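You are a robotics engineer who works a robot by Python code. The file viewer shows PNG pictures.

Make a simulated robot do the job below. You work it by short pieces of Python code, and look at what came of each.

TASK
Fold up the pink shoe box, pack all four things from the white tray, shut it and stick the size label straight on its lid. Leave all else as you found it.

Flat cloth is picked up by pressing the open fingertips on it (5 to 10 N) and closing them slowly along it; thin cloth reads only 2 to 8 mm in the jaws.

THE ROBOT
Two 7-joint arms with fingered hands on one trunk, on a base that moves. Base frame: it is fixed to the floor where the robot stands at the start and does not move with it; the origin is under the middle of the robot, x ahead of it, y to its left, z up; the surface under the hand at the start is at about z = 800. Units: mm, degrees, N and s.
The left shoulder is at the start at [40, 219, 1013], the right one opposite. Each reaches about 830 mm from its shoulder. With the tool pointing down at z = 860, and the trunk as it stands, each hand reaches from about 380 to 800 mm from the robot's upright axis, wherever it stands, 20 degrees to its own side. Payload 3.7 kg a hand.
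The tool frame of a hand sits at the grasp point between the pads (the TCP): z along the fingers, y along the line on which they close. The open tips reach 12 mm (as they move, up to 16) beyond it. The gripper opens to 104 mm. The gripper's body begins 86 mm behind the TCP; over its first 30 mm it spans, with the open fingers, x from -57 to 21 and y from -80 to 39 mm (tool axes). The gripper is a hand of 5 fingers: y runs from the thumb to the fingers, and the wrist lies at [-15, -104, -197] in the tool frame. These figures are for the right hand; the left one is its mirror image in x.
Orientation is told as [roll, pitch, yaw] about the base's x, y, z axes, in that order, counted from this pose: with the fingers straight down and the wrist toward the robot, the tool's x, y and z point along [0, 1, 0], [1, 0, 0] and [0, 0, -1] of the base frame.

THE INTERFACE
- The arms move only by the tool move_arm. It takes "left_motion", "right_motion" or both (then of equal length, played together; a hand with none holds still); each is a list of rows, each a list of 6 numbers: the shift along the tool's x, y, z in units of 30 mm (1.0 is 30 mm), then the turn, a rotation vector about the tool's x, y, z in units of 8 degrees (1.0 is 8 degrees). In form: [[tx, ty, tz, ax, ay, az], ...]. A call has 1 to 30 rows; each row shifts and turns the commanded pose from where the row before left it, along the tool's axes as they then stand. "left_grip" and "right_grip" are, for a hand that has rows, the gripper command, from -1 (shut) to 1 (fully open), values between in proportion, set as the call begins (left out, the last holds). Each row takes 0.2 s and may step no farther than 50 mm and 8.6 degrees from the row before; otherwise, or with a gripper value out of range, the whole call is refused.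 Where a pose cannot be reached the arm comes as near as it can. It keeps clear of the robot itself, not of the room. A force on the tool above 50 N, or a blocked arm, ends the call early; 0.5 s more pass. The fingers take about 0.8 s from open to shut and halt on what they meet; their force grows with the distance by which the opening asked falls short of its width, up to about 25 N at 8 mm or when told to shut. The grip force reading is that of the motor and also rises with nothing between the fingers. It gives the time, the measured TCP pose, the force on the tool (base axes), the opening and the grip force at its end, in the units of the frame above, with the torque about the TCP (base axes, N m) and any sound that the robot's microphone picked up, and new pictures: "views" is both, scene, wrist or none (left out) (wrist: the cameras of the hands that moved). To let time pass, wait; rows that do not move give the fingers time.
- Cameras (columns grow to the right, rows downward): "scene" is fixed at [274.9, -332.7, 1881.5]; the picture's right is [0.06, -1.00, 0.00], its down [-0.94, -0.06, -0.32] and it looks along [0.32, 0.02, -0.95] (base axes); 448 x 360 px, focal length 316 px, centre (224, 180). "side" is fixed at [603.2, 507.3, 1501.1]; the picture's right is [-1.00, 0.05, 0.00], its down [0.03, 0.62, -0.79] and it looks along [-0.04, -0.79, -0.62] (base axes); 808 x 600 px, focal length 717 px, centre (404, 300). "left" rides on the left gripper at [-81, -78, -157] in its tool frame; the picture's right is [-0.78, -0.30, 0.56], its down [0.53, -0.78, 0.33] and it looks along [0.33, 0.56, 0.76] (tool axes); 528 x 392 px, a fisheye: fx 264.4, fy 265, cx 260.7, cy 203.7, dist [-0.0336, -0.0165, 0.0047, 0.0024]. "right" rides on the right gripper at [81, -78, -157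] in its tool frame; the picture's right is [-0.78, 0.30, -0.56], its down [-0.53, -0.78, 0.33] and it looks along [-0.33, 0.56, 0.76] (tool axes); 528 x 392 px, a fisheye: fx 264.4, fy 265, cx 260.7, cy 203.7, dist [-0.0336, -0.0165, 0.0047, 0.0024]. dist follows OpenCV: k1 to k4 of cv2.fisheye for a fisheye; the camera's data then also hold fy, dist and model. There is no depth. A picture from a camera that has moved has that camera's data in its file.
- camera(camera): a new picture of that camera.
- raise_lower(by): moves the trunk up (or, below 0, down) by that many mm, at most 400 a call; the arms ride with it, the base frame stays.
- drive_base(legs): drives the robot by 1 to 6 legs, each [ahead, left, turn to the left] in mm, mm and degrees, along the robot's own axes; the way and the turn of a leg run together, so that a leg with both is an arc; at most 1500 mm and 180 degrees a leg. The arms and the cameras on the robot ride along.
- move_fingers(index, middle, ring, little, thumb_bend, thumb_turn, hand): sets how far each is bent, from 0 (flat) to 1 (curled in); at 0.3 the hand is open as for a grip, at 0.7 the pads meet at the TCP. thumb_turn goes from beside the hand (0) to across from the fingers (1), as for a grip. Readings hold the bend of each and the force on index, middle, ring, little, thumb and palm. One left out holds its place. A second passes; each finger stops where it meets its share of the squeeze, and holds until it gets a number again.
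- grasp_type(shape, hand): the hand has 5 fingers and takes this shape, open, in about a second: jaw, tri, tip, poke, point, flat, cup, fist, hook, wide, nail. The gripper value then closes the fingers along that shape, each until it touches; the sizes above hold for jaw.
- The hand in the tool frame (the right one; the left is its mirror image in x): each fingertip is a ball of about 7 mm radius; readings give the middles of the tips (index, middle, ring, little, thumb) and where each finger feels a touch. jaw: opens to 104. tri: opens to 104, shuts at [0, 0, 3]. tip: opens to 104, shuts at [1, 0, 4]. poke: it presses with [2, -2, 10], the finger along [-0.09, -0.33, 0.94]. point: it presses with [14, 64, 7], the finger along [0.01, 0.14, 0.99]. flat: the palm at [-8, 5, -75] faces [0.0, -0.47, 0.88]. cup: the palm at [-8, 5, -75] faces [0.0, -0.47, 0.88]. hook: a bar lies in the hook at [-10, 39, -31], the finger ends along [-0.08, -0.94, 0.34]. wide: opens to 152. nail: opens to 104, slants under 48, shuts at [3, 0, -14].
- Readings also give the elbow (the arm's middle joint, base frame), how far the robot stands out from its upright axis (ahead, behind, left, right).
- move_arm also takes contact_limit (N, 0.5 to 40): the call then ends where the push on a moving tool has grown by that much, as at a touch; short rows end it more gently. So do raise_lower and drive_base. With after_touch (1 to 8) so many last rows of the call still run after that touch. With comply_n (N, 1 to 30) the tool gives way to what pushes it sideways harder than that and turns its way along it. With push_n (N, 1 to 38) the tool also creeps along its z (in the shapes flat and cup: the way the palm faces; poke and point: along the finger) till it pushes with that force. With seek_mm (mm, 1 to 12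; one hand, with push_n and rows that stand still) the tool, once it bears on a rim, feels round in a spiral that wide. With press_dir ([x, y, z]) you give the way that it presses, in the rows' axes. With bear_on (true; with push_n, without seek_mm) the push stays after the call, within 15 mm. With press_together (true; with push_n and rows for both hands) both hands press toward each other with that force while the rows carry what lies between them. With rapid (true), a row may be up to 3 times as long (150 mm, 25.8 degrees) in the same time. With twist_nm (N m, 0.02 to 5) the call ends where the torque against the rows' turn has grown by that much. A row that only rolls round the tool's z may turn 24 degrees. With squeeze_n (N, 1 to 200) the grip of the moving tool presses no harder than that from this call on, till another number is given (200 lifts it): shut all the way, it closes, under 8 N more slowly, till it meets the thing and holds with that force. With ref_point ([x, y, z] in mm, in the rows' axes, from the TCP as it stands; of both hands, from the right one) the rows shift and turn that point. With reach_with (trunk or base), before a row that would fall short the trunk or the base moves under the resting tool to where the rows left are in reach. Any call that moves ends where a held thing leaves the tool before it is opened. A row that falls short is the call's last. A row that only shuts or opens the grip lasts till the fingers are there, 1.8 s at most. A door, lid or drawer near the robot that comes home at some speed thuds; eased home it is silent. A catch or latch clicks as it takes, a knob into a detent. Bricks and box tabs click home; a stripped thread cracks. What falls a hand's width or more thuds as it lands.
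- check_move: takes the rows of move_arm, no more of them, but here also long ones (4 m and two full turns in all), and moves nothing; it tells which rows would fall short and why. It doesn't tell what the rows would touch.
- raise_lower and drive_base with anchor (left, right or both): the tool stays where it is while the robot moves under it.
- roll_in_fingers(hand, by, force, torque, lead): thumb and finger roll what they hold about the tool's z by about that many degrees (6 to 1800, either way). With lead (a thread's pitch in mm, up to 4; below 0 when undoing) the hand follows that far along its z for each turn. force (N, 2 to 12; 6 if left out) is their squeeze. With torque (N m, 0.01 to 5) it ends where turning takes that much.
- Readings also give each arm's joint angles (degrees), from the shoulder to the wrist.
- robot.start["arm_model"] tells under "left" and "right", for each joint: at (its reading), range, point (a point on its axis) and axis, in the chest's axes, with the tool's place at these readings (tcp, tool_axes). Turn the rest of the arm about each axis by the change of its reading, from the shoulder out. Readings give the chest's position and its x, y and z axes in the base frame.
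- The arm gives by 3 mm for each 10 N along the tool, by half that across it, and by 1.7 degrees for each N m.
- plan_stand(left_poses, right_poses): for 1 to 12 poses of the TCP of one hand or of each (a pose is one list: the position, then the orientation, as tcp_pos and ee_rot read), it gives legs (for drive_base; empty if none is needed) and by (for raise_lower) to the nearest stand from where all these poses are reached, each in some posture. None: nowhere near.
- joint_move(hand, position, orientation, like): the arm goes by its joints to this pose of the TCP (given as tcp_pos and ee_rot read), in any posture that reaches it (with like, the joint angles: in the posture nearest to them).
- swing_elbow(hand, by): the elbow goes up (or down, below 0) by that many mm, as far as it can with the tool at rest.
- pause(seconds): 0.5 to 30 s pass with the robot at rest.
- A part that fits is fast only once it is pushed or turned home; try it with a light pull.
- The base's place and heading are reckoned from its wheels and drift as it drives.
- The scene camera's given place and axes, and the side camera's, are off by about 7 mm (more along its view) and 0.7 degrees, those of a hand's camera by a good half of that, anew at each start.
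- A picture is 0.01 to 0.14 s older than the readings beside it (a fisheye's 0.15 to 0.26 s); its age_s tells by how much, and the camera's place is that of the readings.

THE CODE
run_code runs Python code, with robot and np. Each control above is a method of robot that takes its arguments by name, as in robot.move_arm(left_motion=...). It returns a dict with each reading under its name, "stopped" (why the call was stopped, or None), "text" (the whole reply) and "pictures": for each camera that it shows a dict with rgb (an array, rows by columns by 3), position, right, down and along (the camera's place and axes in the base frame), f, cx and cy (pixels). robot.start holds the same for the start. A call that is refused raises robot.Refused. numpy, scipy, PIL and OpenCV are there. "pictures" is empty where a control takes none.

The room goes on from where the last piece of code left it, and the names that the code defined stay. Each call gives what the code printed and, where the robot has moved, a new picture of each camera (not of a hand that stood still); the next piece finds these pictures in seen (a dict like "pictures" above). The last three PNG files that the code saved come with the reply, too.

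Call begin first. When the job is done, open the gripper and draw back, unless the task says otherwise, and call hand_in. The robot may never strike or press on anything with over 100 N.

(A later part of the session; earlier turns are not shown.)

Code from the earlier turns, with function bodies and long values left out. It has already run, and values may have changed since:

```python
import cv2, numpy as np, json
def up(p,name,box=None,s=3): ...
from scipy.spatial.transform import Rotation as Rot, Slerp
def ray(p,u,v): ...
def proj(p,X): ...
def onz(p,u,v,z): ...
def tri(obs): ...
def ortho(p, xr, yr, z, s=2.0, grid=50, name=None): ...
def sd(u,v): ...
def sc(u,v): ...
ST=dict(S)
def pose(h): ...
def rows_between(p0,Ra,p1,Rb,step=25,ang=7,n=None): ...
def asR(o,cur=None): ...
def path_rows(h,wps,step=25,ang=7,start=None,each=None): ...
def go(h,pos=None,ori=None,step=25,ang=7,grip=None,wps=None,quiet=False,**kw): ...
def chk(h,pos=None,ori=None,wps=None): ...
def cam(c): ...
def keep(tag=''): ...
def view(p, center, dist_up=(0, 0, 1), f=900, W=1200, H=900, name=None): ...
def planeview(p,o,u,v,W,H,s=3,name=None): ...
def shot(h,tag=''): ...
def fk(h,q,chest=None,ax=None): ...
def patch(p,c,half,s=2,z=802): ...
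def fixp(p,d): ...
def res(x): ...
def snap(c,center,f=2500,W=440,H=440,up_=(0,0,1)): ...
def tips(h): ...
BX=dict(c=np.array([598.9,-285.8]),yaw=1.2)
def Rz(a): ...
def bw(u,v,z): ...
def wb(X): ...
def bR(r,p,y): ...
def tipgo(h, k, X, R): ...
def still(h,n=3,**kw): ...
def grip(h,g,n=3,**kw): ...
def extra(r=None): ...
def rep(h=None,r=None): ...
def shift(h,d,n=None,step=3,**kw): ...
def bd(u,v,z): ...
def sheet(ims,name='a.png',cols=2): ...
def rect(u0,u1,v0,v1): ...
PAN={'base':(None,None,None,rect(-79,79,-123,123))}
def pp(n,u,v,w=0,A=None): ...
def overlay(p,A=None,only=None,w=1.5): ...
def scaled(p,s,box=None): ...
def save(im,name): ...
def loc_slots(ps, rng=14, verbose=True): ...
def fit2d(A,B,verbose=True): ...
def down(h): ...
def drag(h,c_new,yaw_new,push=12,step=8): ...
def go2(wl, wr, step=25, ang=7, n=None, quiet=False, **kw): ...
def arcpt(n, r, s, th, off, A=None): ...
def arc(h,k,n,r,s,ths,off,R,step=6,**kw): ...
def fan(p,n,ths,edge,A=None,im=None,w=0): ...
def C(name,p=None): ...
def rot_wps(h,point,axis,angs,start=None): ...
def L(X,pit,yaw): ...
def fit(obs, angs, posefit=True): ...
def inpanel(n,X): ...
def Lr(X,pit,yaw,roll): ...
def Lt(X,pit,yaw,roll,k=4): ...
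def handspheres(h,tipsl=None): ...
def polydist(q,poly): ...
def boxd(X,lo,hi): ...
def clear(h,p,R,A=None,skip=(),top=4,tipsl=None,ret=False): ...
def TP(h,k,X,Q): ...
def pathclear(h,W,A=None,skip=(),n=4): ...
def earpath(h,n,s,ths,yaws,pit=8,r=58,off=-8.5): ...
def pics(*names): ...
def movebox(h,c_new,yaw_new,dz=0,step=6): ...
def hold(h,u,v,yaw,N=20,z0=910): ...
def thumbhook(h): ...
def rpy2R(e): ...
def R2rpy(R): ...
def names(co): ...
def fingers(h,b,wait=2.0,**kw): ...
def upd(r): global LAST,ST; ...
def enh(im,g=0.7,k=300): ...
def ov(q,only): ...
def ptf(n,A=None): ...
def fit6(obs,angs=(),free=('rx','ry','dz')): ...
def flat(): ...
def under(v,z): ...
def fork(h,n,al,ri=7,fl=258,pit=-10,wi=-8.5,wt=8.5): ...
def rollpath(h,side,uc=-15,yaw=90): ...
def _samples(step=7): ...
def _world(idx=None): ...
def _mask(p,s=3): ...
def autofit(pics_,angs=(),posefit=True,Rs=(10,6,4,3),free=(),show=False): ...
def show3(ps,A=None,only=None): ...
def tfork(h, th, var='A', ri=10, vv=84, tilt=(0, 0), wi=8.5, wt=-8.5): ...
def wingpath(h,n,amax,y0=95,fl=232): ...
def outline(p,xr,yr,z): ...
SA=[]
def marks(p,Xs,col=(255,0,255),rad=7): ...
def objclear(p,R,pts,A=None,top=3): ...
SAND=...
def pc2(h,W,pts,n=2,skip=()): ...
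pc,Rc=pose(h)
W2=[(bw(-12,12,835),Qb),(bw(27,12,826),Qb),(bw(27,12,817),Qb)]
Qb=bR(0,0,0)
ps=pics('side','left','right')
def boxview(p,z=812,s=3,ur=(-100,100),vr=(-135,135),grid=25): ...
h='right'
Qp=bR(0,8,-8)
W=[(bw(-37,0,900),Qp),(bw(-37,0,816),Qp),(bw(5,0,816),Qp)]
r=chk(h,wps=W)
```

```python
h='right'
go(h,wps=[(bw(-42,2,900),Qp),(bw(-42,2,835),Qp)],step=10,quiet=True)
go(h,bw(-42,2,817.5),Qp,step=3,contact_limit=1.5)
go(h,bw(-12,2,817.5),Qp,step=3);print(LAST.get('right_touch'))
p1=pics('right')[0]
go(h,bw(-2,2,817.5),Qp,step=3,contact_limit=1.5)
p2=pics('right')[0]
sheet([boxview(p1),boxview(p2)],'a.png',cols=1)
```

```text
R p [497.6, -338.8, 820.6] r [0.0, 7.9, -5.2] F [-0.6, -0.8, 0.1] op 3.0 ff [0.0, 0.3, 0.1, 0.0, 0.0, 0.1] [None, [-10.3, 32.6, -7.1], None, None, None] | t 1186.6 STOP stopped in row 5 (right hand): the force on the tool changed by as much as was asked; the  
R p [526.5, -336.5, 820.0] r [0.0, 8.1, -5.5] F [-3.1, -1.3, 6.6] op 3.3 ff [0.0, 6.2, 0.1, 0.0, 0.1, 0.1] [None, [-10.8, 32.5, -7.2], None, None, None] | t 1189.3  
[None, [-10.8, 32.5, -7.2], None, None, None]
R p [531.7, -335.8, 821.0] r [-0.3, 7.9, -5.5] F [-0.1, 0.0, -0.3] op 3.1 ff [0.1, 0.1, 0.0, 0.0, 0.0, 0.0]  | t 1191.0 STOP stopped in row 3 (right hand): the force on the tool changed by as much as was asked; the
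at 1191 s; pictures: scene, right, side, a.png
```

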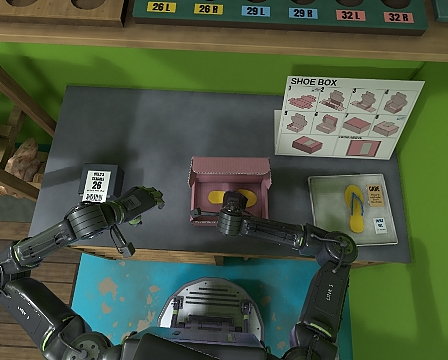

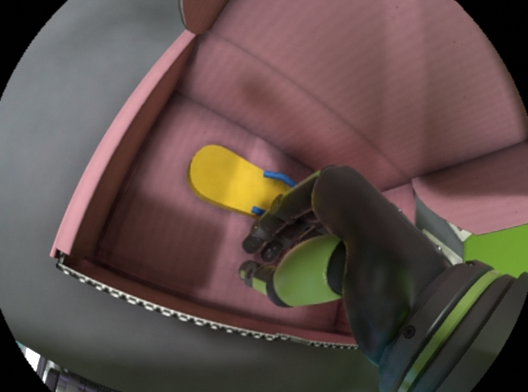

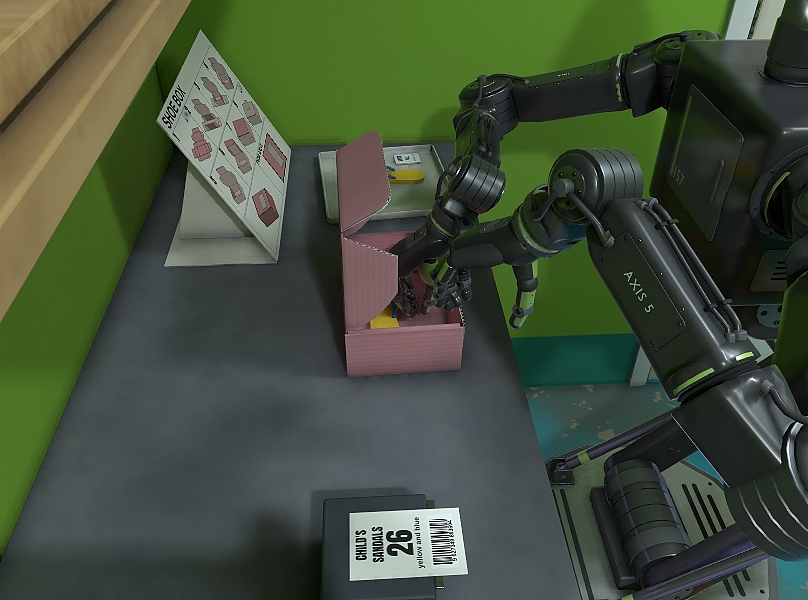

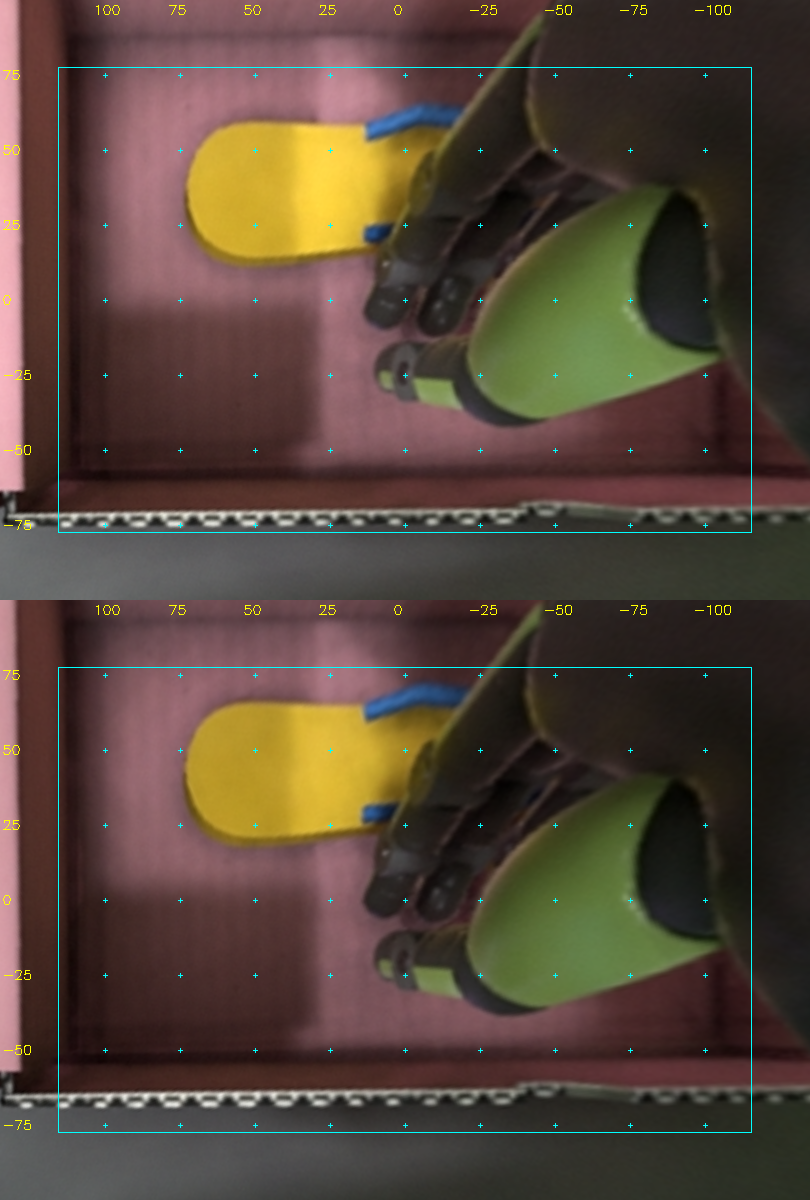

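```python
h='right'
pc,Rc=pose(h)
go(h,pc+bd(-14,0,0),Rc,step=4,quiet=True)
BX['c']=BX['c']+bd(21,0,0)[:2]
ps=pics('side','left','right');autofit(ps,angs=('F',),Rs=(8,5,3))
print(wb(pose(h)[0]),clear(h,*pose(h),top=4))
p1=ps[2];b1=boxview(p1)
u0=wb(pose(h)[0])[0];v0=wb(pose(h)[0])[1]
go(h,bw(u0,v0,818),Qp,step=2,contact_limit=1.2)
for du in (15,25):
    r=go(h,bw(u0+du,v0,818),Qp,step=3)
    if np.linalg.norm(ST['right_force'])>2.5: break
ps=pics('side','left','right');autofit(ps,Rs=(5,3,3))
sheet([b1,boxview(ps[2])],'a.png',cols=1)
```

```text
fit c [ 564.  -335.6] yaw 3.0 {} {'F': 87.8} n [352, 228, 37] med 0.45
[-46.4   1.  820.3] th/F:-2 f1/base:4 f0/base:5 th/base:7
R p [519.5, -337.8, 818.8] r [-0.1, 7.9, -5.5] F [0.3, -0.4, 0.3] op 2.9 ff [0.2, 0.0, 0.0, 0.1, 0.0, 0.0]  | t 1194.0  
R p [530.4, -334.2, 817.0] r [0.2, 8.1, -4.9] F [0.1, 0.0, -0.4] op 2.9 ff [0.0, 0.2, 0.0, 0.1, 0.0, 0.0]  | t 1195.4  
R p [544.3, -335.9, 818.3] r [0.2, 8.0, -4.9] F [-0.5, -0.4, -0.3] op 2.6 ff [0.0, 0.6, 0.0, 0.1, 0.0, 0.1] [None, [-10.5, 34.3, -9.9], None, None, None] | t 1196.8  
fit c [ 564.2 -336.1] yaw 3.2 {} {} n [327, 222, 47] med 0.54
at 1197 s; pictures: scene, right, side, a.png
```

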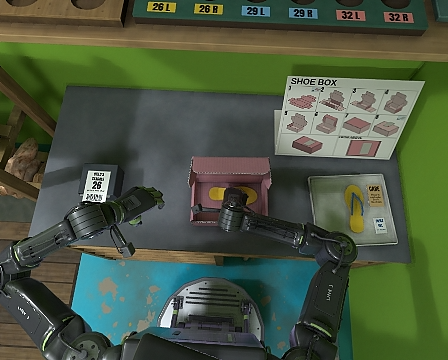

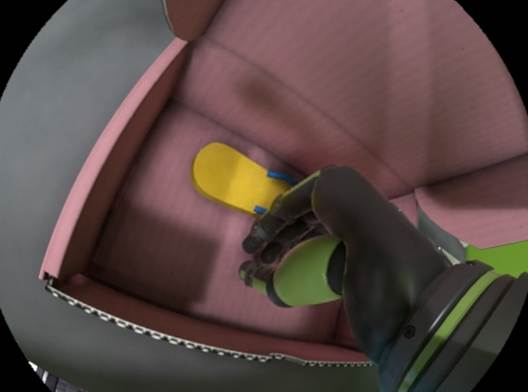

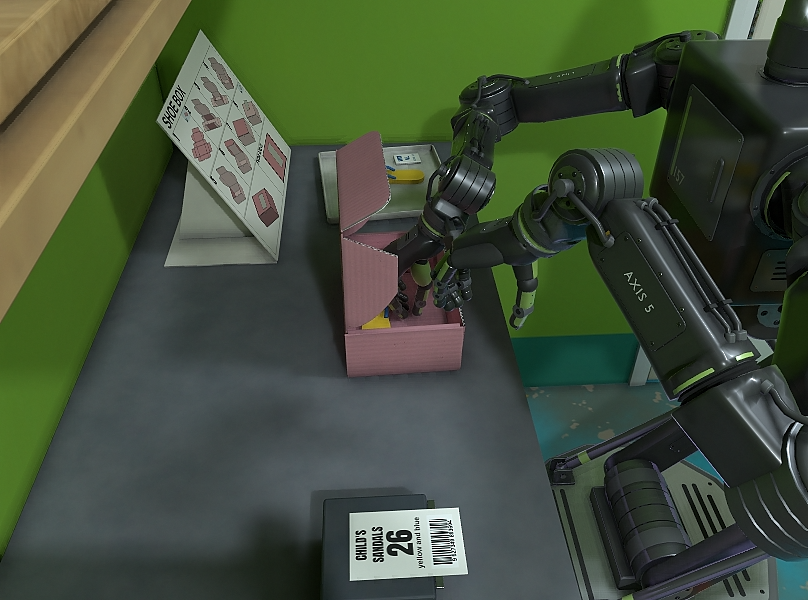

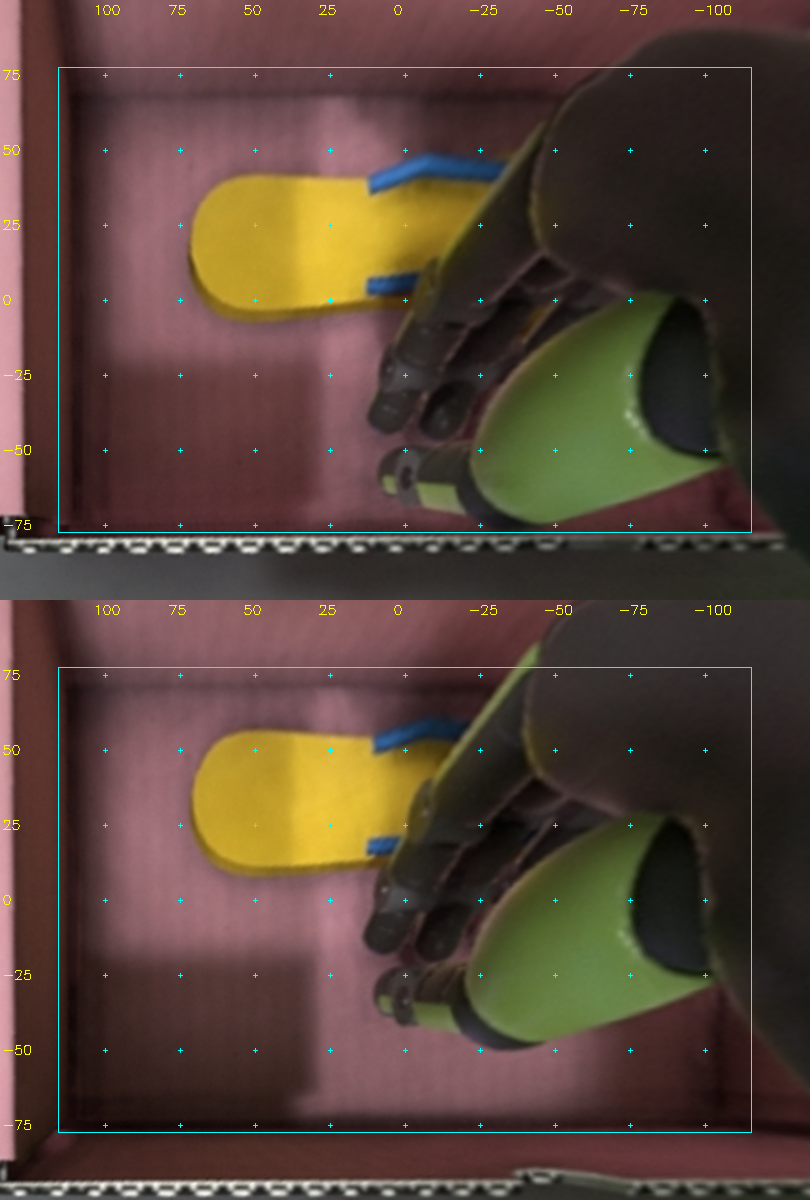

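```python
ps=pics('right','side','scene');rep()
save(enh(ps[0]['rgb']),'r.png');save(ps[1]['rgb'],'s.png');save(scaled(ps[2],2)['rgb'],'c.png')
for k,v in PAN.items(): print(k,v[:3], np.round(v[3],1).tolist())
```

```text
L p [467.0, -113.0, 1000.6] r [0.3, 0.2, -41.3] F [-0.4, -0.5, 0.4] op 56.6 ff [0.0, 0.1, 0.0, 0.0, 0.1, 0.0]  | R p [544.4, -336.1, 818.3] r [0.2, 8.0, -4.9] F [-0.4, -0.1, 0.2] op 2.6 ff [0.1, 0.5, 0.0, 0.0, 0.1, 0.1] [None, [-11.2, 34.0, -10.3], None, None, None] | t 1197.8  
base (None, None, None) [[-79, -123], [79, -123], [79, 123], [-79, 123]]
F ('base', (-79, 0), (0, 1)) [[-157.0, -119.5], [-79.0, -119.5], [-79.0, 119.5], [-157.0, 119.5]]
B ('base', (79, 0), (0, -1)) [[79.0, -119.5], [156.5, -119.5], [156.5, 119.5], [79.0, 119.5]]
lid ('B', (156.5, 0), (0, -1)) [[156.5, -111.5], [310.0, -111.5], [310.0, 111.5], [156.5, 111.5]]
tuck ('lid', (310, 0), (0, -1)) [[310.0, -107.5], [365.0, -107.5], [377.0, -102.0], [382.0, -88.0], [382.0, 88.0], [377.0, 102.0], [365.0, 107.5], [310.0, 107.5]]
FeL ('F', (0, 119.5), (1, 0)) [[-82.5, 119.5], [-82.5, 192.0], [-85.0, 194.5], [-139.0, 194.5], [-151.0, 170.0], [-155.0, 119.5]]
BeL ('B', (0, 119.5), (1, 0)) [[82.5, 119.5], [82.5, 192.0], [85.0, 194.5], [139.0, 194.5], [151.0, 170.0], [155.0, 119.5]]
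WL ('lid', (0, 111.5), (1, 0)) [[159.0, 111.5], [160.0, 121.0], [168.0, 138.0], [190.0, 160.0], [223.0, 180.5], [279.0, 180.5], [303.0, 111.5]]
OL ('base', (0, 123), (1, 0)) [[-80, 123], [80, 123], [80, 202], [-80, 202]]
SL ('OL', (0, 202), (1, 0)) [[-76, 202], [76, 202], [76, 209], [-76, 209]]
IL ('SL', (0, 209), (1, 0)) [[-76.0, 209.0], [76.0, 209.0], [73.5, 284.0], [56.0, 284.0], [56.0, 287.0], [28.0, 287.0], [28.0, 284.0], [-28.0, 284.0], [-28.0, 287.0], [-56.0, 287.0], [-56.0, 284.0], [-73.5, 284.0]]
FeR ('F', (0, -119.5), (-1, 0)) [[-82.5, -119.5], [-82.5, -192.0], [-85.0, -194.5], [-139.0, -194.5], [-151.0, -170.0], [-155.0, -119.5]]
BeR ('B', (0, -119.5), (-1, 0)) [[82.5, -119.5], [82.5, -192.0], [85.0, -194.5], [139.0, -194.5], [151.0, -170.0], [155.0, -119.5]]
WR ('lid', (0, -111.5), (-1, 0)) [[159.0, -111.5], [160.0, -121.0], [168.0, -138.0], [190.0, -160.0], [223.0, -180.5], [279.0, -180.5], [303.0, -111.5]]
OR ('base', (0, -123), (-1, 0)) [[-80, -123], [80, -123], [80, -202], [-80, -202]]
SR ('OR', (0, -202), (-1, 0)) [[-76, -202], [76, -202], [76, -209], [-76, -209]]
IR ('SR', (0, -209), (-1, 0)) [[-76.0, -209.0], [76.0, -209.0], [73.5, -284.0], [56.0, -284.0], [56.0, -287.0], [28.0, -287.0], [28.0, -284.0], [-28.0, -284.0], [-28.0, -287.0], [-56.0, -287.0], [-56.0, -284.0], [-73.5, -284.0]]
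at 1198 s; pictures: scene, side, r.png, s.png, c.png
```

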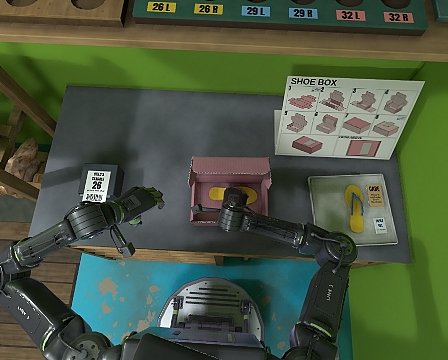

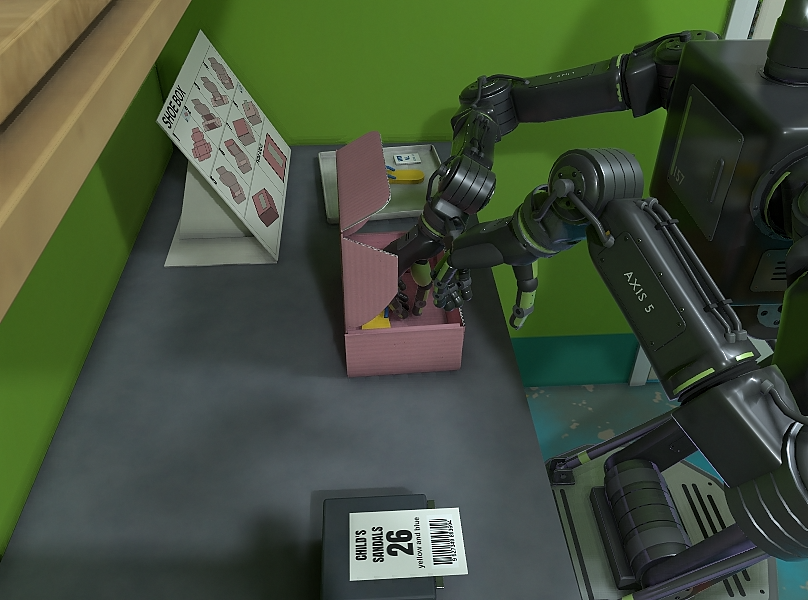

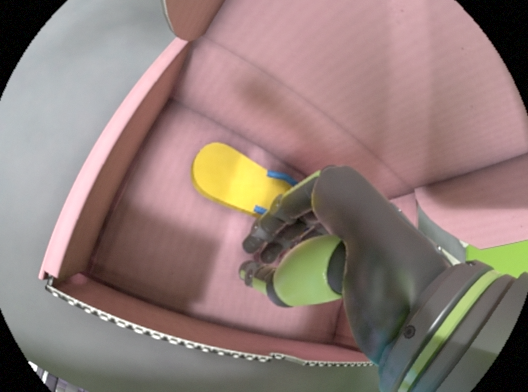

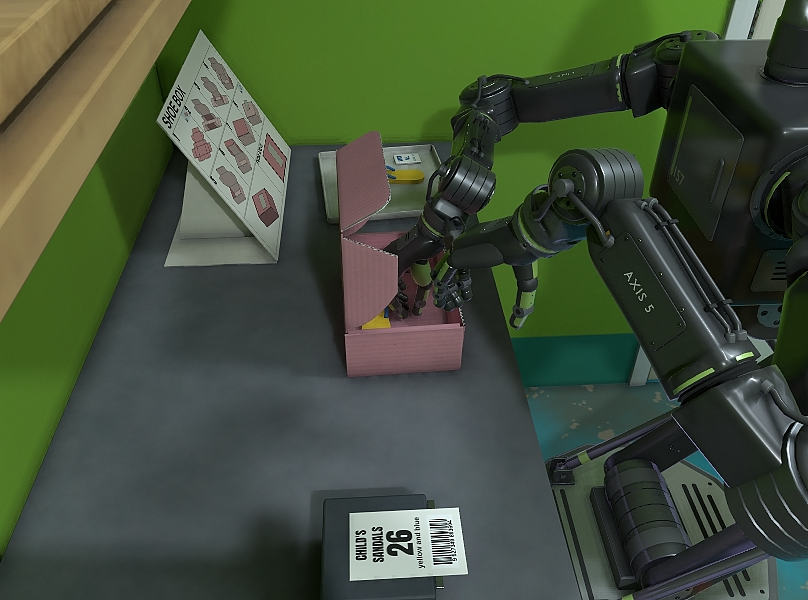

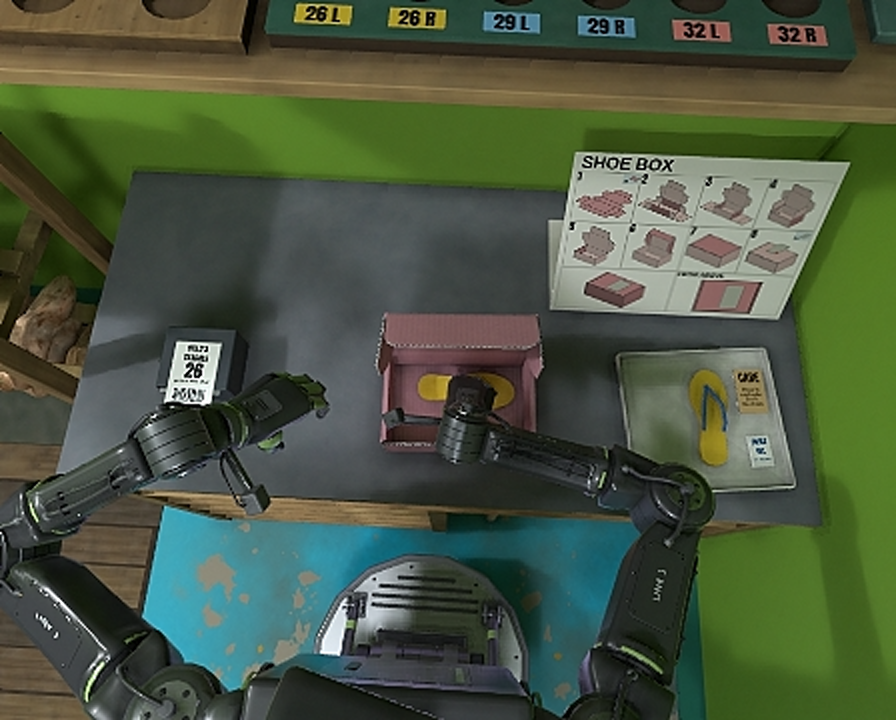

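```python
r=shift('right',bd(5,0,0),n=3,contact_limit=2);rep('right')
r=shift('right',bd(-14,0,0),n=4);rep('right')
p,R=pose('right');print(wb(p))
W=[(bw(-30,1,870),R),(bw(-35,1,915),R)]
pathclear('right',W,n=2)
go('right',wps=W,step=12,contact_limit=4)
ps=pics('right','side','scene')
sheet([enh(boxview(ps[0],812)),enh(boxview(ps[2],812))])
```

```text
R p [548.8, -335.7, 817.7] r [0.2, 8.0, -4.9] F [0.5, 0.9, 1.0] op 3.1 ff [0.0, 0.4, 0.0, 0.0, 0.1, 0.1] [None, [-11.6, 35.6, -9.7], None, None, None] | t 1198.9  
R p [533.8, -339.2, 817.4] r [0.2, 8.0, -5.0] F [-0.4, 0.3, 0.6] op 3.7 ff [0.0, 0.0, 0.0, 0.0, 0.1, 0.1]  | t 1200.2  
[-30.5  -1.4 817.4]
   th/F:18 f1/base:27 f0/base:28
   th/F:24 f2/F:47 f1/F:49
--
   th/F:31 f2/F:46 f1/F:47
   th/F:40 palm/tuck:45 flange/tuck:47
--
R p [530.0, -333.9, 915.6] r [-0.4, 8.0, -5.0] F [-0.4, 0.1, 0.4] op 3.7 ff [0.0, 0.0, 0.0, 0.0, 0.0, 0.0]  | t 1204.4
at 1205 s; pictures: scene, right, side, a.png
```

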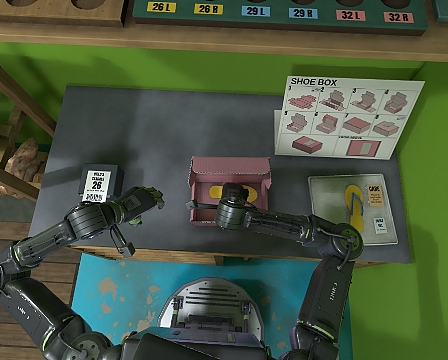

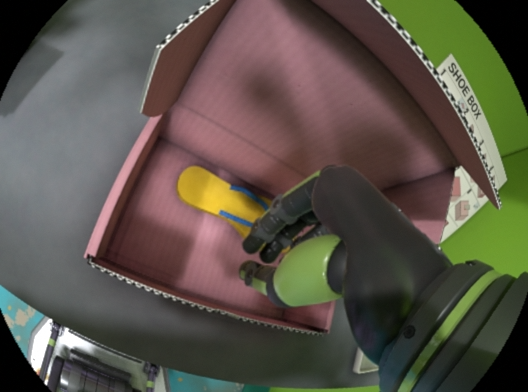

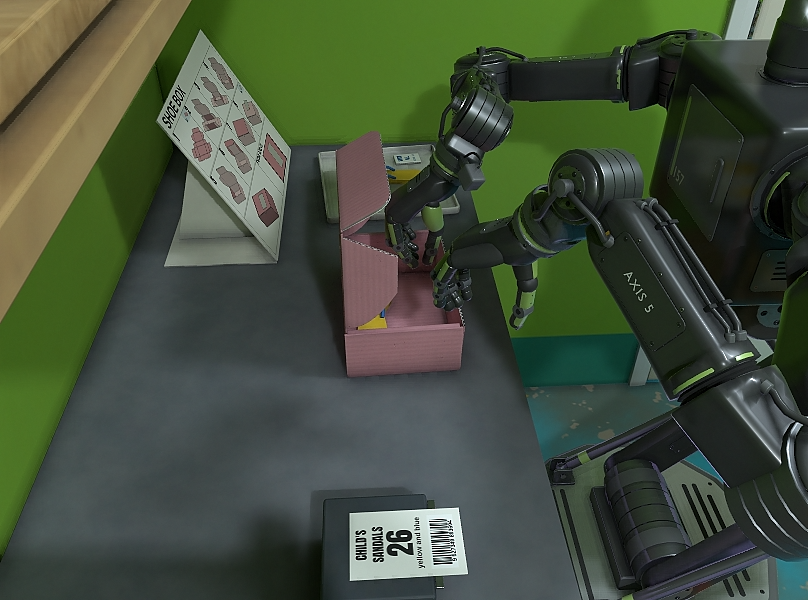

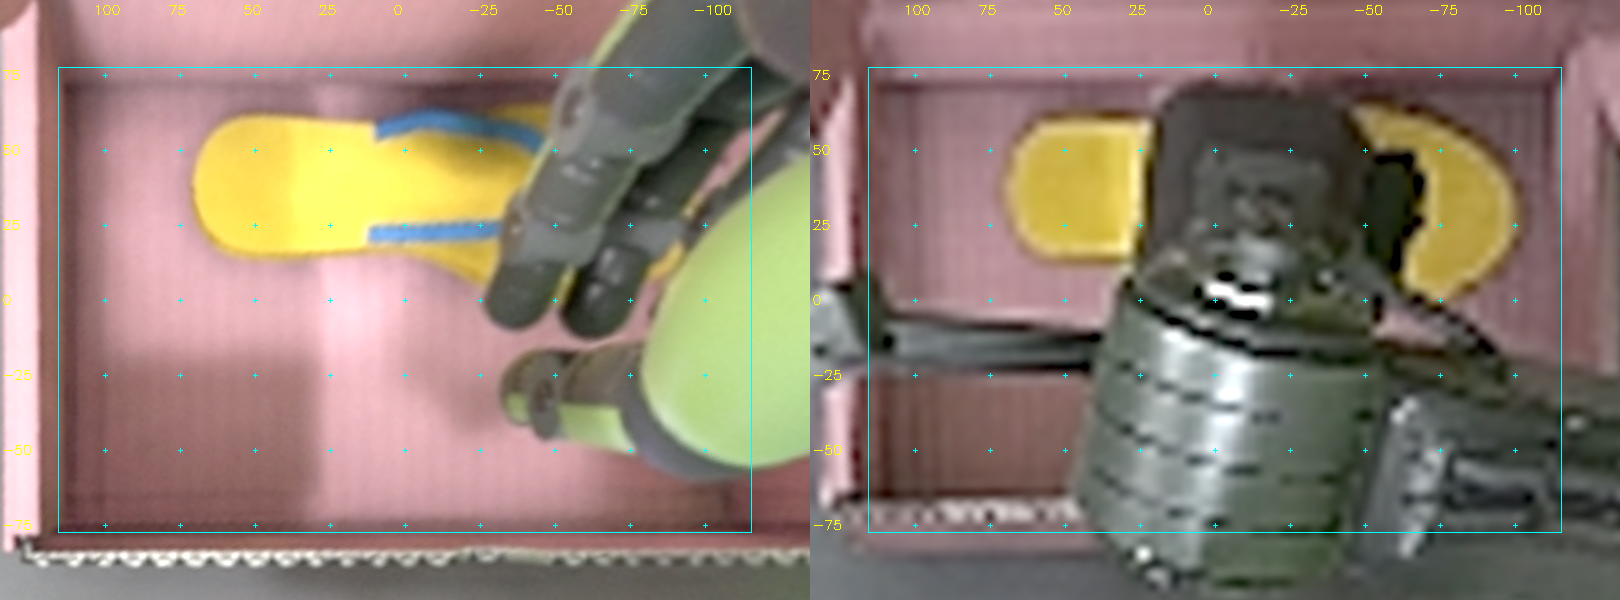

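```python
print(SA[1])
c,d,nn=SA[1];print(d,nn)
ang=np.degrees(np.arctan2(d[1],d[0]));print(ang)
g=np.array([*(c-28*d),0])
W=[(bw(-58,0,930),bR(0,0,0)),(bw(-60,-150,930),bR(0,0,0)),(bw(-45,-260,930),rpy2R([0,0,40])),(g+[0,0,900],rpy2R([0,4,ang+85]))]
pathclear('right',W,n=2)
r=chk('right',wps=W+[(g+[0,0,816],None)])
R=rpy2R([0,4,ang+85]);print(R.round(2),g+[0,0,816]+R@[-15,-104,-197],g+[0,0,816]+R@[86,-86,-168])
```

```text
(array([ 581.1, -771.1]), array([1., 0.]), array([-0.,  1.]))
[1. 0.] [-0.  1.]
2.0221819113004544
   th/F:39 f1/F:49 palm/tuck:51
   th/F:40 f1/F:47 f0/F:48
--
   f2/WR:21 f3/WR:29 f1/WR:29
   f0/WR:30 palm/WR:40 f1/WR:41
--
   f0/WR:65 palm/WR:72 f1/WR:77
   f1/tray:97 th/tray:97 f0/tray:100
--
   f1/tray:81 f0/tray:81 th/tray:82
   f1/tray:65 f0/tray:66 th/tray:67
--
every row is in reach
right fingertips at the last pose, as now bent (base frame): [[546.0, -763.0, 809.0], [563.0, -764.0, 809.0], [580.0, -765.0, 813.0], [595.0, -763.0, 825.0], [551.0, -782.0, 811.0]]
[[-1.   0.1 -0. ]
 [ 0.1  1.  -0.1]
 [ 0.  -0.1 -1. ]] [ 563.5 -862.7 1019.8] [ 463.4 -841.6  989.6]
at 1205 s; pictures: scene, side
```

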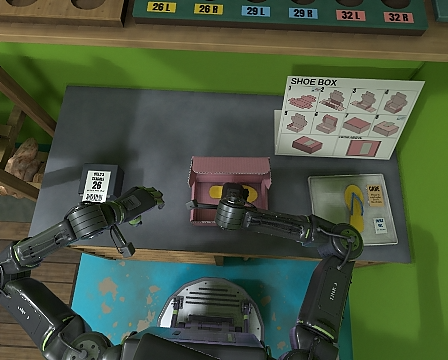

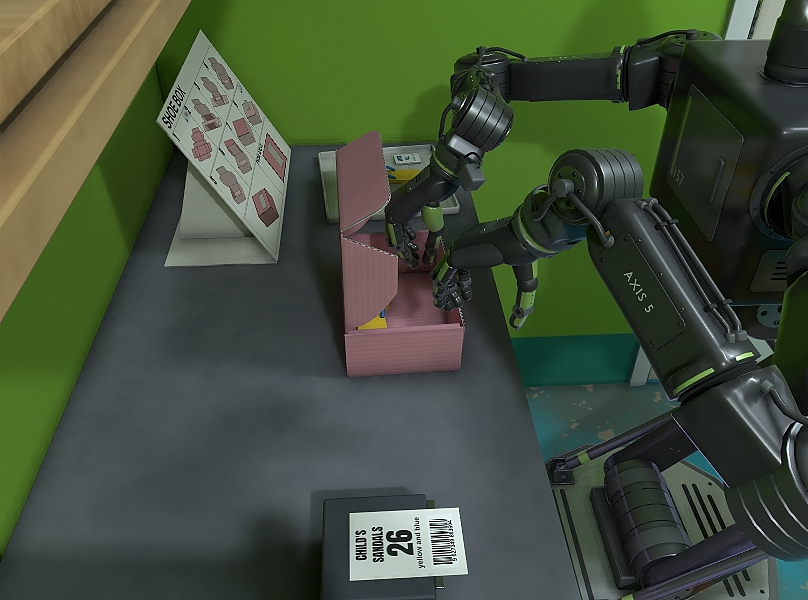

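```python
W[-1]=(g+[0,0,900],rpy2R([0,3,ang+90]))
r=go('right',wps=W,step=30,ang=7)
upd(robot.grasp_type(shape='tri',hand='right'))
grip('right',0.05,n=5)
go('right',g+[0,0,850],step=15)
ps=pics('right','side','scene');rep('right');print(ST['right_elbow'] if 'right_elbow' in ST else [k for k in ST if 'elbow' in k])
T=tips('right');print(T.round(0))
Tf=T.copy();Tf[:,2]=812
sheet([enh(ortho(ps[0],(440,720),(-910,-640),812,2.5)),cv2.resize(enh(marks(ps[0],Tf[[0,1,4]]))[40:390,60:400],(675,700))])
```

```text
R p [551.8, -772.3, 898.1] r [-0.2, 2.6, 91.8] F [-0.2, 0.5, 0.6] op 3.7 ff [0.1, 0.1, 0.0, 0.0, 0.0, 0.0]  | t 1210.3  
R p [552.9, -772.6, 850.5] r [-0.1, 2.6, 91.8] F [0.1, 0.7, 0.0] op 53.7 ff [0.1, 0.0, 0.1, 0.0, 0.0, 0.0]  | t 1214.4  
R p [553.1, -772.6, 850.8] r [-0.1, 2.6, 91.8] F [0.5, 0.7, -0.5] op 53.7 ff [0.1, 0.0, 0.1, 0.0, 0.0, 0.0]  | t 1214.9  
[290.4, -768.2, 1069.5]
[[ 544. -739.  845.]
 [ 561. -739.  845.]
 [ 578. -777.  906.]
 [ 589. -776.  914.]
 [ 554. -808.  850.]]
at 1215 s; pictures: scene, right, side, a.png
```

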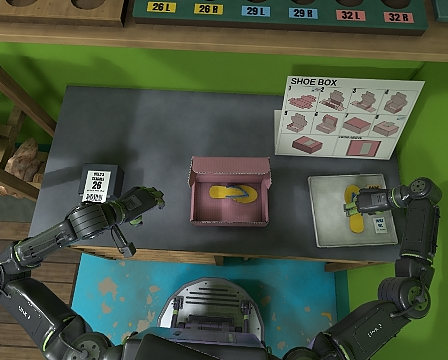

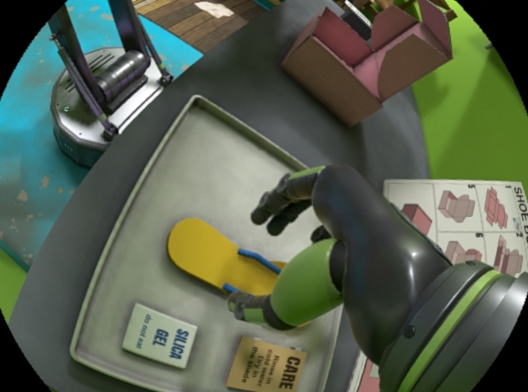

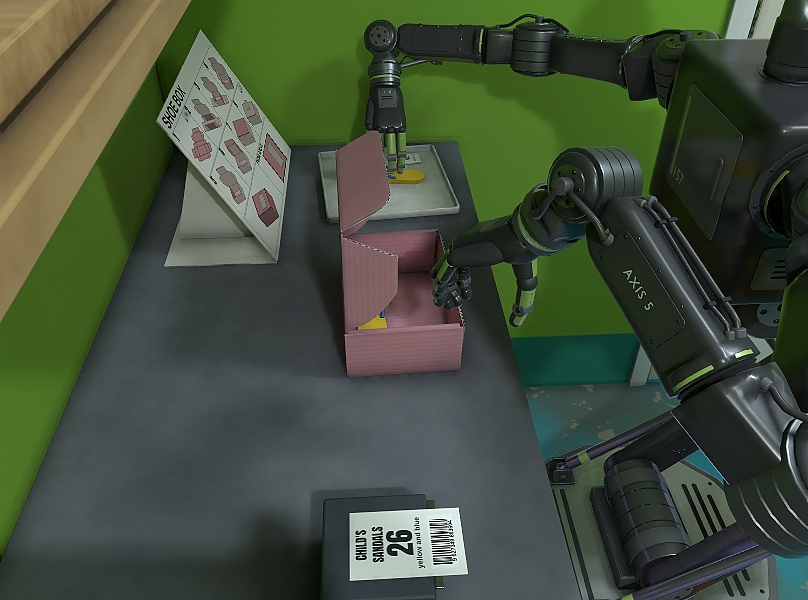

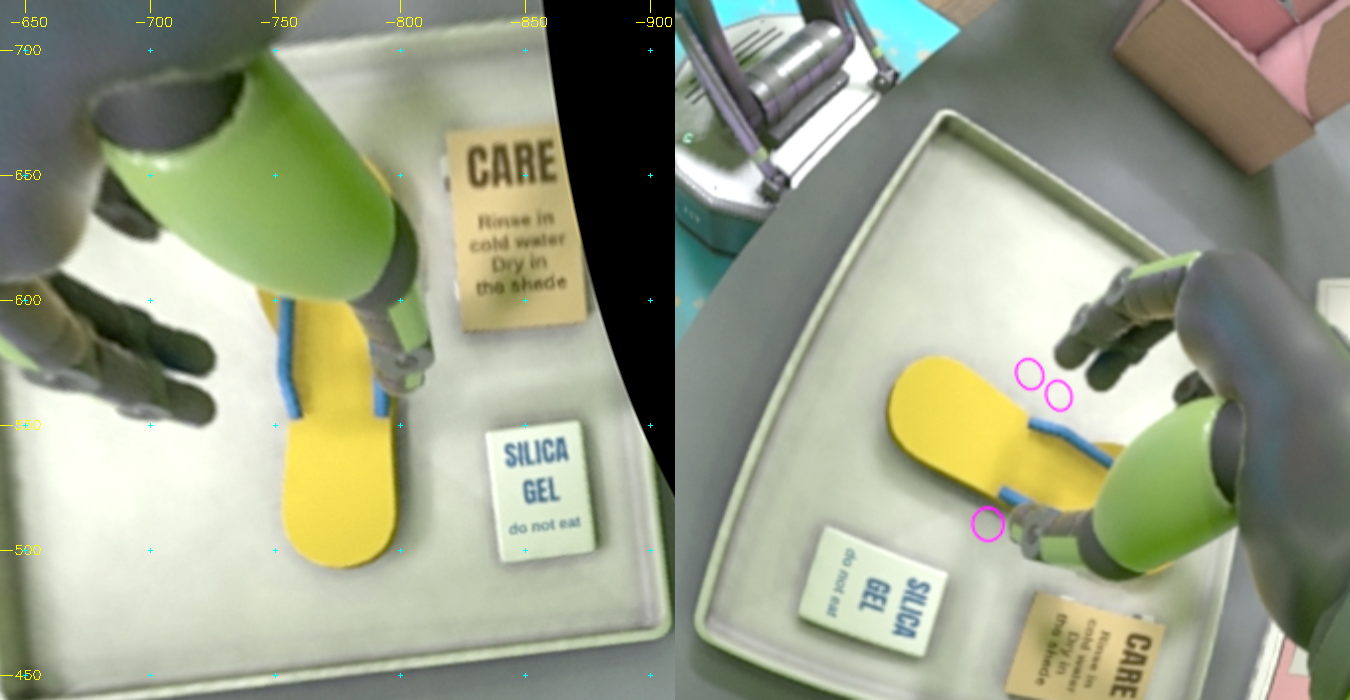

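```python
R=rpy2R([0,2.5,90.5])
go('right',[551,-775.5,835],R,step=8)
r=go('right',[551,-775.5,813],R,step=2.5,contact_limit=3)
p,_=pose('right');print(p,tips('right')[[0,1,4]].round(1))
if r['stopped'] or p[2]<815.5: shift('right',[0,0,max(1.2,816.5-p[2])],n=1)
grip('right',-1,n=7,squeeze_n=14);rep('right')
ps=pics('right');save(enh(ps[0]['rgb']),'r.png')
```

```text
R p [550.6, -776.6, 833.8] r [0.2, 2.7, 90.5] F [0.2, -0.1, 0.6] op 54.5 ff [0.0, 0.0, 0.0, 0.0, 0.0, 0.0]  | t 1216.0  
R p [552.3, -774.0, 817.6] r [-0.3, 2.4, 90.4] F [-0.2, -0.1, 0.2] op 54.3 ff [0.6, 0.5, 0.0, 0.1, 0.1, 0.0] [[13.5, 35.9, 11.8], [-13.0, 33.1, 11.7], None, None, None] | t 1218.4 STOP stopped in row 9 (right hand): the force on the tool changed by as much as was asked; the  
[ 552.3 -774.   817.6] [[ 543.3 -740.5  811.9]
 [ 561.  -740.8  812.2]
 [ 552.8 -809.1  816.6]]
R p [552.0, -774.7, 818.9] r [-0.2, 2.5, 90.4] F [0.3, -0.2, 0.8] op 34.4 ff [6.8, 6.0, 0.0, 0.1, 12.5, 0.0] [[9.9, 19.6, 4.0], [-7.9, 18.3, 4.5], None, None, [0.1, -21.5, 4.6]] | t 1221.1
at 1222 s; pictures: scene, right, side, r.png
```

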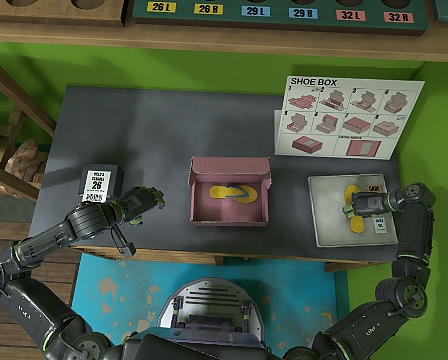

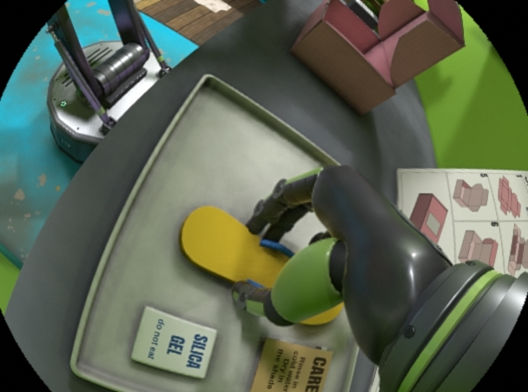

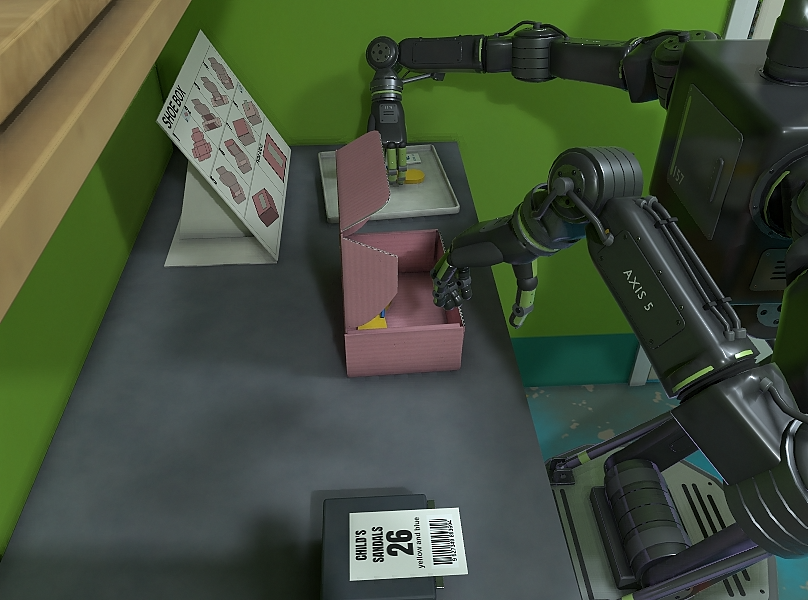

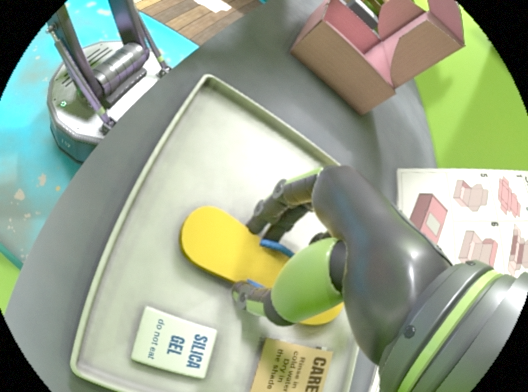

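```python
grip('right',-0.1,n=4)
r=shift('right',[0,0,-2.3],n=2);rep('right')
grip('right',-1,n=7,squeeze_n=14);rep('right')
r=shift('right',[0,0,25],n=5);rep('right')
ps=pics('right','side');save(enh(ps[0]['rgb']),'r.png');save(scaled(ps[1],4,(320,100,480,230))['rgb'],'s.png')
```

```text
R p [551.6, -775.1, 816.5] r [-0.2, 2.5, 90.5] F [-0.1, -0.3, 0.7] op 46.6 ff [1.0, 0.1, 0.0, 0.0, 0.1, 0.1] [[12.4, 31.6, 11.5], None, None, None, None] | t 1223.9  
R p [551.5, -775.0, 816.3] r [-0.1, 2.5, 90.5] F [0.2, 0.3, 1.1] op 36.2 ff [6.8, 6.1, 0.0, 0.1, 12.6, 0.0] [[9.0, 20.9, 4.4], [-8.9, 19.1, 3.7], None, None, [0.6, -21.9, 4.3]] | t 1225.8  
R p [550.8, -775.2, 840.5] r [-0.1, 2.5, 90.5] F [0.5, 0.1, -0.2] op 34.4 ff [6.5, 5.8, 0.0, 0.1, 11.1, 0.0] [[9.1, 20.0, 4.6], [-8.1, 19.3, 4.4], None, None, [-0.9, -21.7, 5.0]] | t 1227.1
at 1228 s; pictures: scene, right, side, r.png, s.png
```

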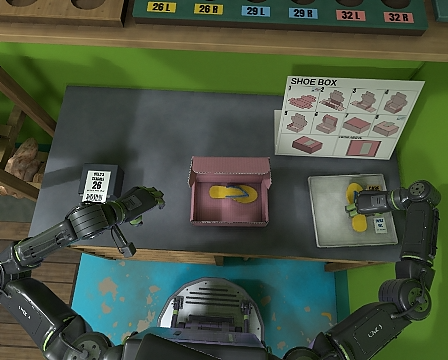

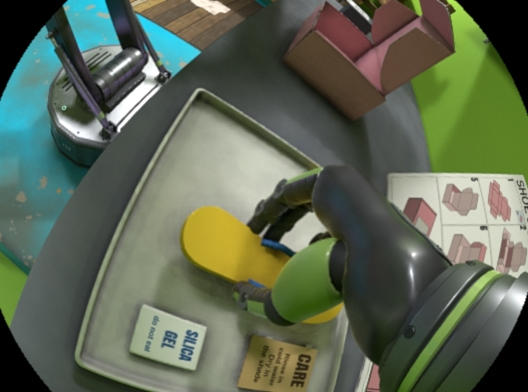

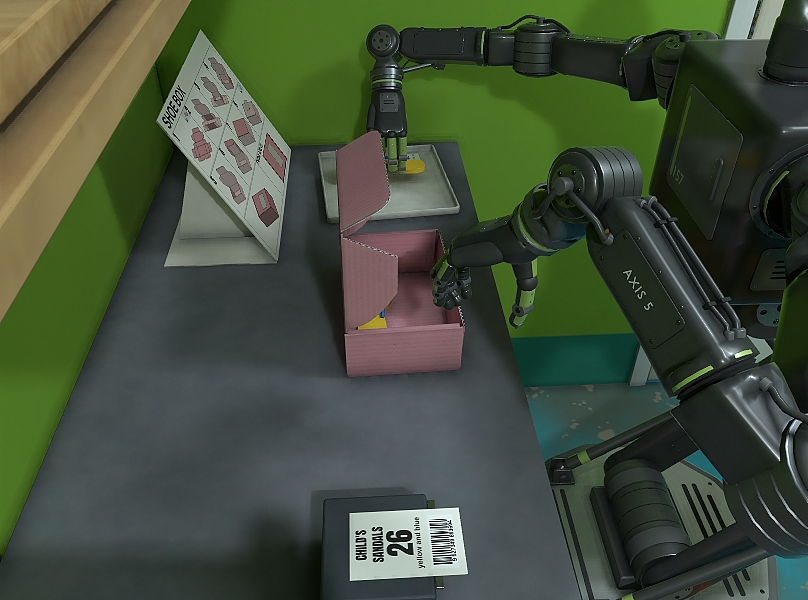

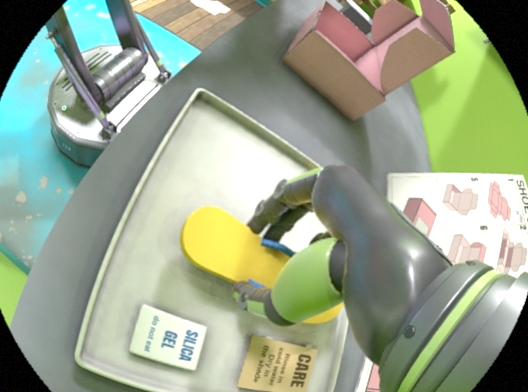

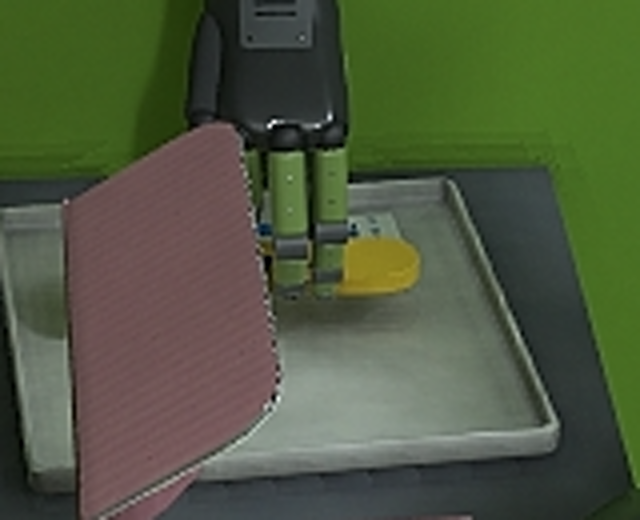

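```python
p,R=pose('right')
W=[([545,-765,900],R),(bw(-45,-260,928),rpy2R([0,2.5,25])),(bw(-55,-150,928),bR(0,2.5,-3)),(bw(-55,5,928),bR(0,2.5,-6)),(bw(-24,14,912),bR(0,2.5,-6))]
pc2('right',W+[(bw(-24,14,816),bR(0,2.5,-6))],SAND)
r=chk('right',wps=W)
if 'every row' in r['text']:
    r=go('right',wps=W,step=20,ang=5)
ps=pics('right','side','scene');rep('right')
save(enh(ps[0]['rgb']),'r.png');show3(ps)
```

```text
f1/tray:35 f0/tray:35 th/tray:38 | obj/OR:276 obj/SR:276 obj/base:282
   f1/tray:65 f0/tray:65 th/tray:68 | obj/OR:271 obj/SR:271 obj/IR:278
--
   f1/tray:79 f0/tray:79 th/tray:82 | obj/OR:175 obj/SR:175 obj/F:178
   f1/tray:94 th/tray:96 f0/tray:99 | obj/SR:86 obj/OR:86 obj/F:91
--
   f0/WR:64 palm/WR:70 f0/SR:73 | obj/OR:38 obj/SR:38 obj/IR:43
   f0/WR:22 palm/WR:33 f0/OR:37 | obj/SR:30 obj/IR:30 obj/OR:31
--
   f1/WR:22 f2/WR:23 palm/WR:26 | obj/IR:30 obj/SR:30 obj/OR:32
   th/F:37 palm/tuck:53 f1/F:56 | obj/IR:33 obj/SR:33 obj/F:33
--
   th/F:33 palm/tuck:50 f1/lid:57 | obj/F:26 obj/IR:28 obj/SR:28
   th/F:35 f1/lid:41 f0/lid:43 | obj/IR:24 obj/SR:24 obj/F:24
--
   th/F:13 f1/lid:41 f0/lid:43 | obj/F:14 obj/IR:17 obj/OR:24
   f1/base:-0 f0/base:-0 f1/table:3 | obj/base:-3 obj/F:12 obj/IR:18
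--
every row is in reach
right fingertips at the last pose, as now bent (base frame): [[565.0, -316.0, 908.0], [563.0, -333.0, 908.0], [538.0, -347.0, 979.0], [536.0, -359.0, 983.0], [514.0, -321.0, 911.0]]
R p [546.0, -764.7, 897.2] r [-0.3, 2.7, 90.2] F [-0.5, -0.4, 0.4] op 13.2 ff [0.0, 0.0, 0.0, 0.0, 0.0, 0.0]  | t 1229.1 STOP stopped in row 6 (right hand): the held thing left the tool; the commanded pose is now the 
R p [545.8, -764.6, 897.5] r [-0.3, 2.7, 90.2] F [-0.2, 1.0, 0.2] op 0.2 ff [0.1, 0.0, 0.0, 0.1, 0.0, 0.1]  | t 1229.7
at 1230 s; pictures: scene, right, side, r.png, a.png
```

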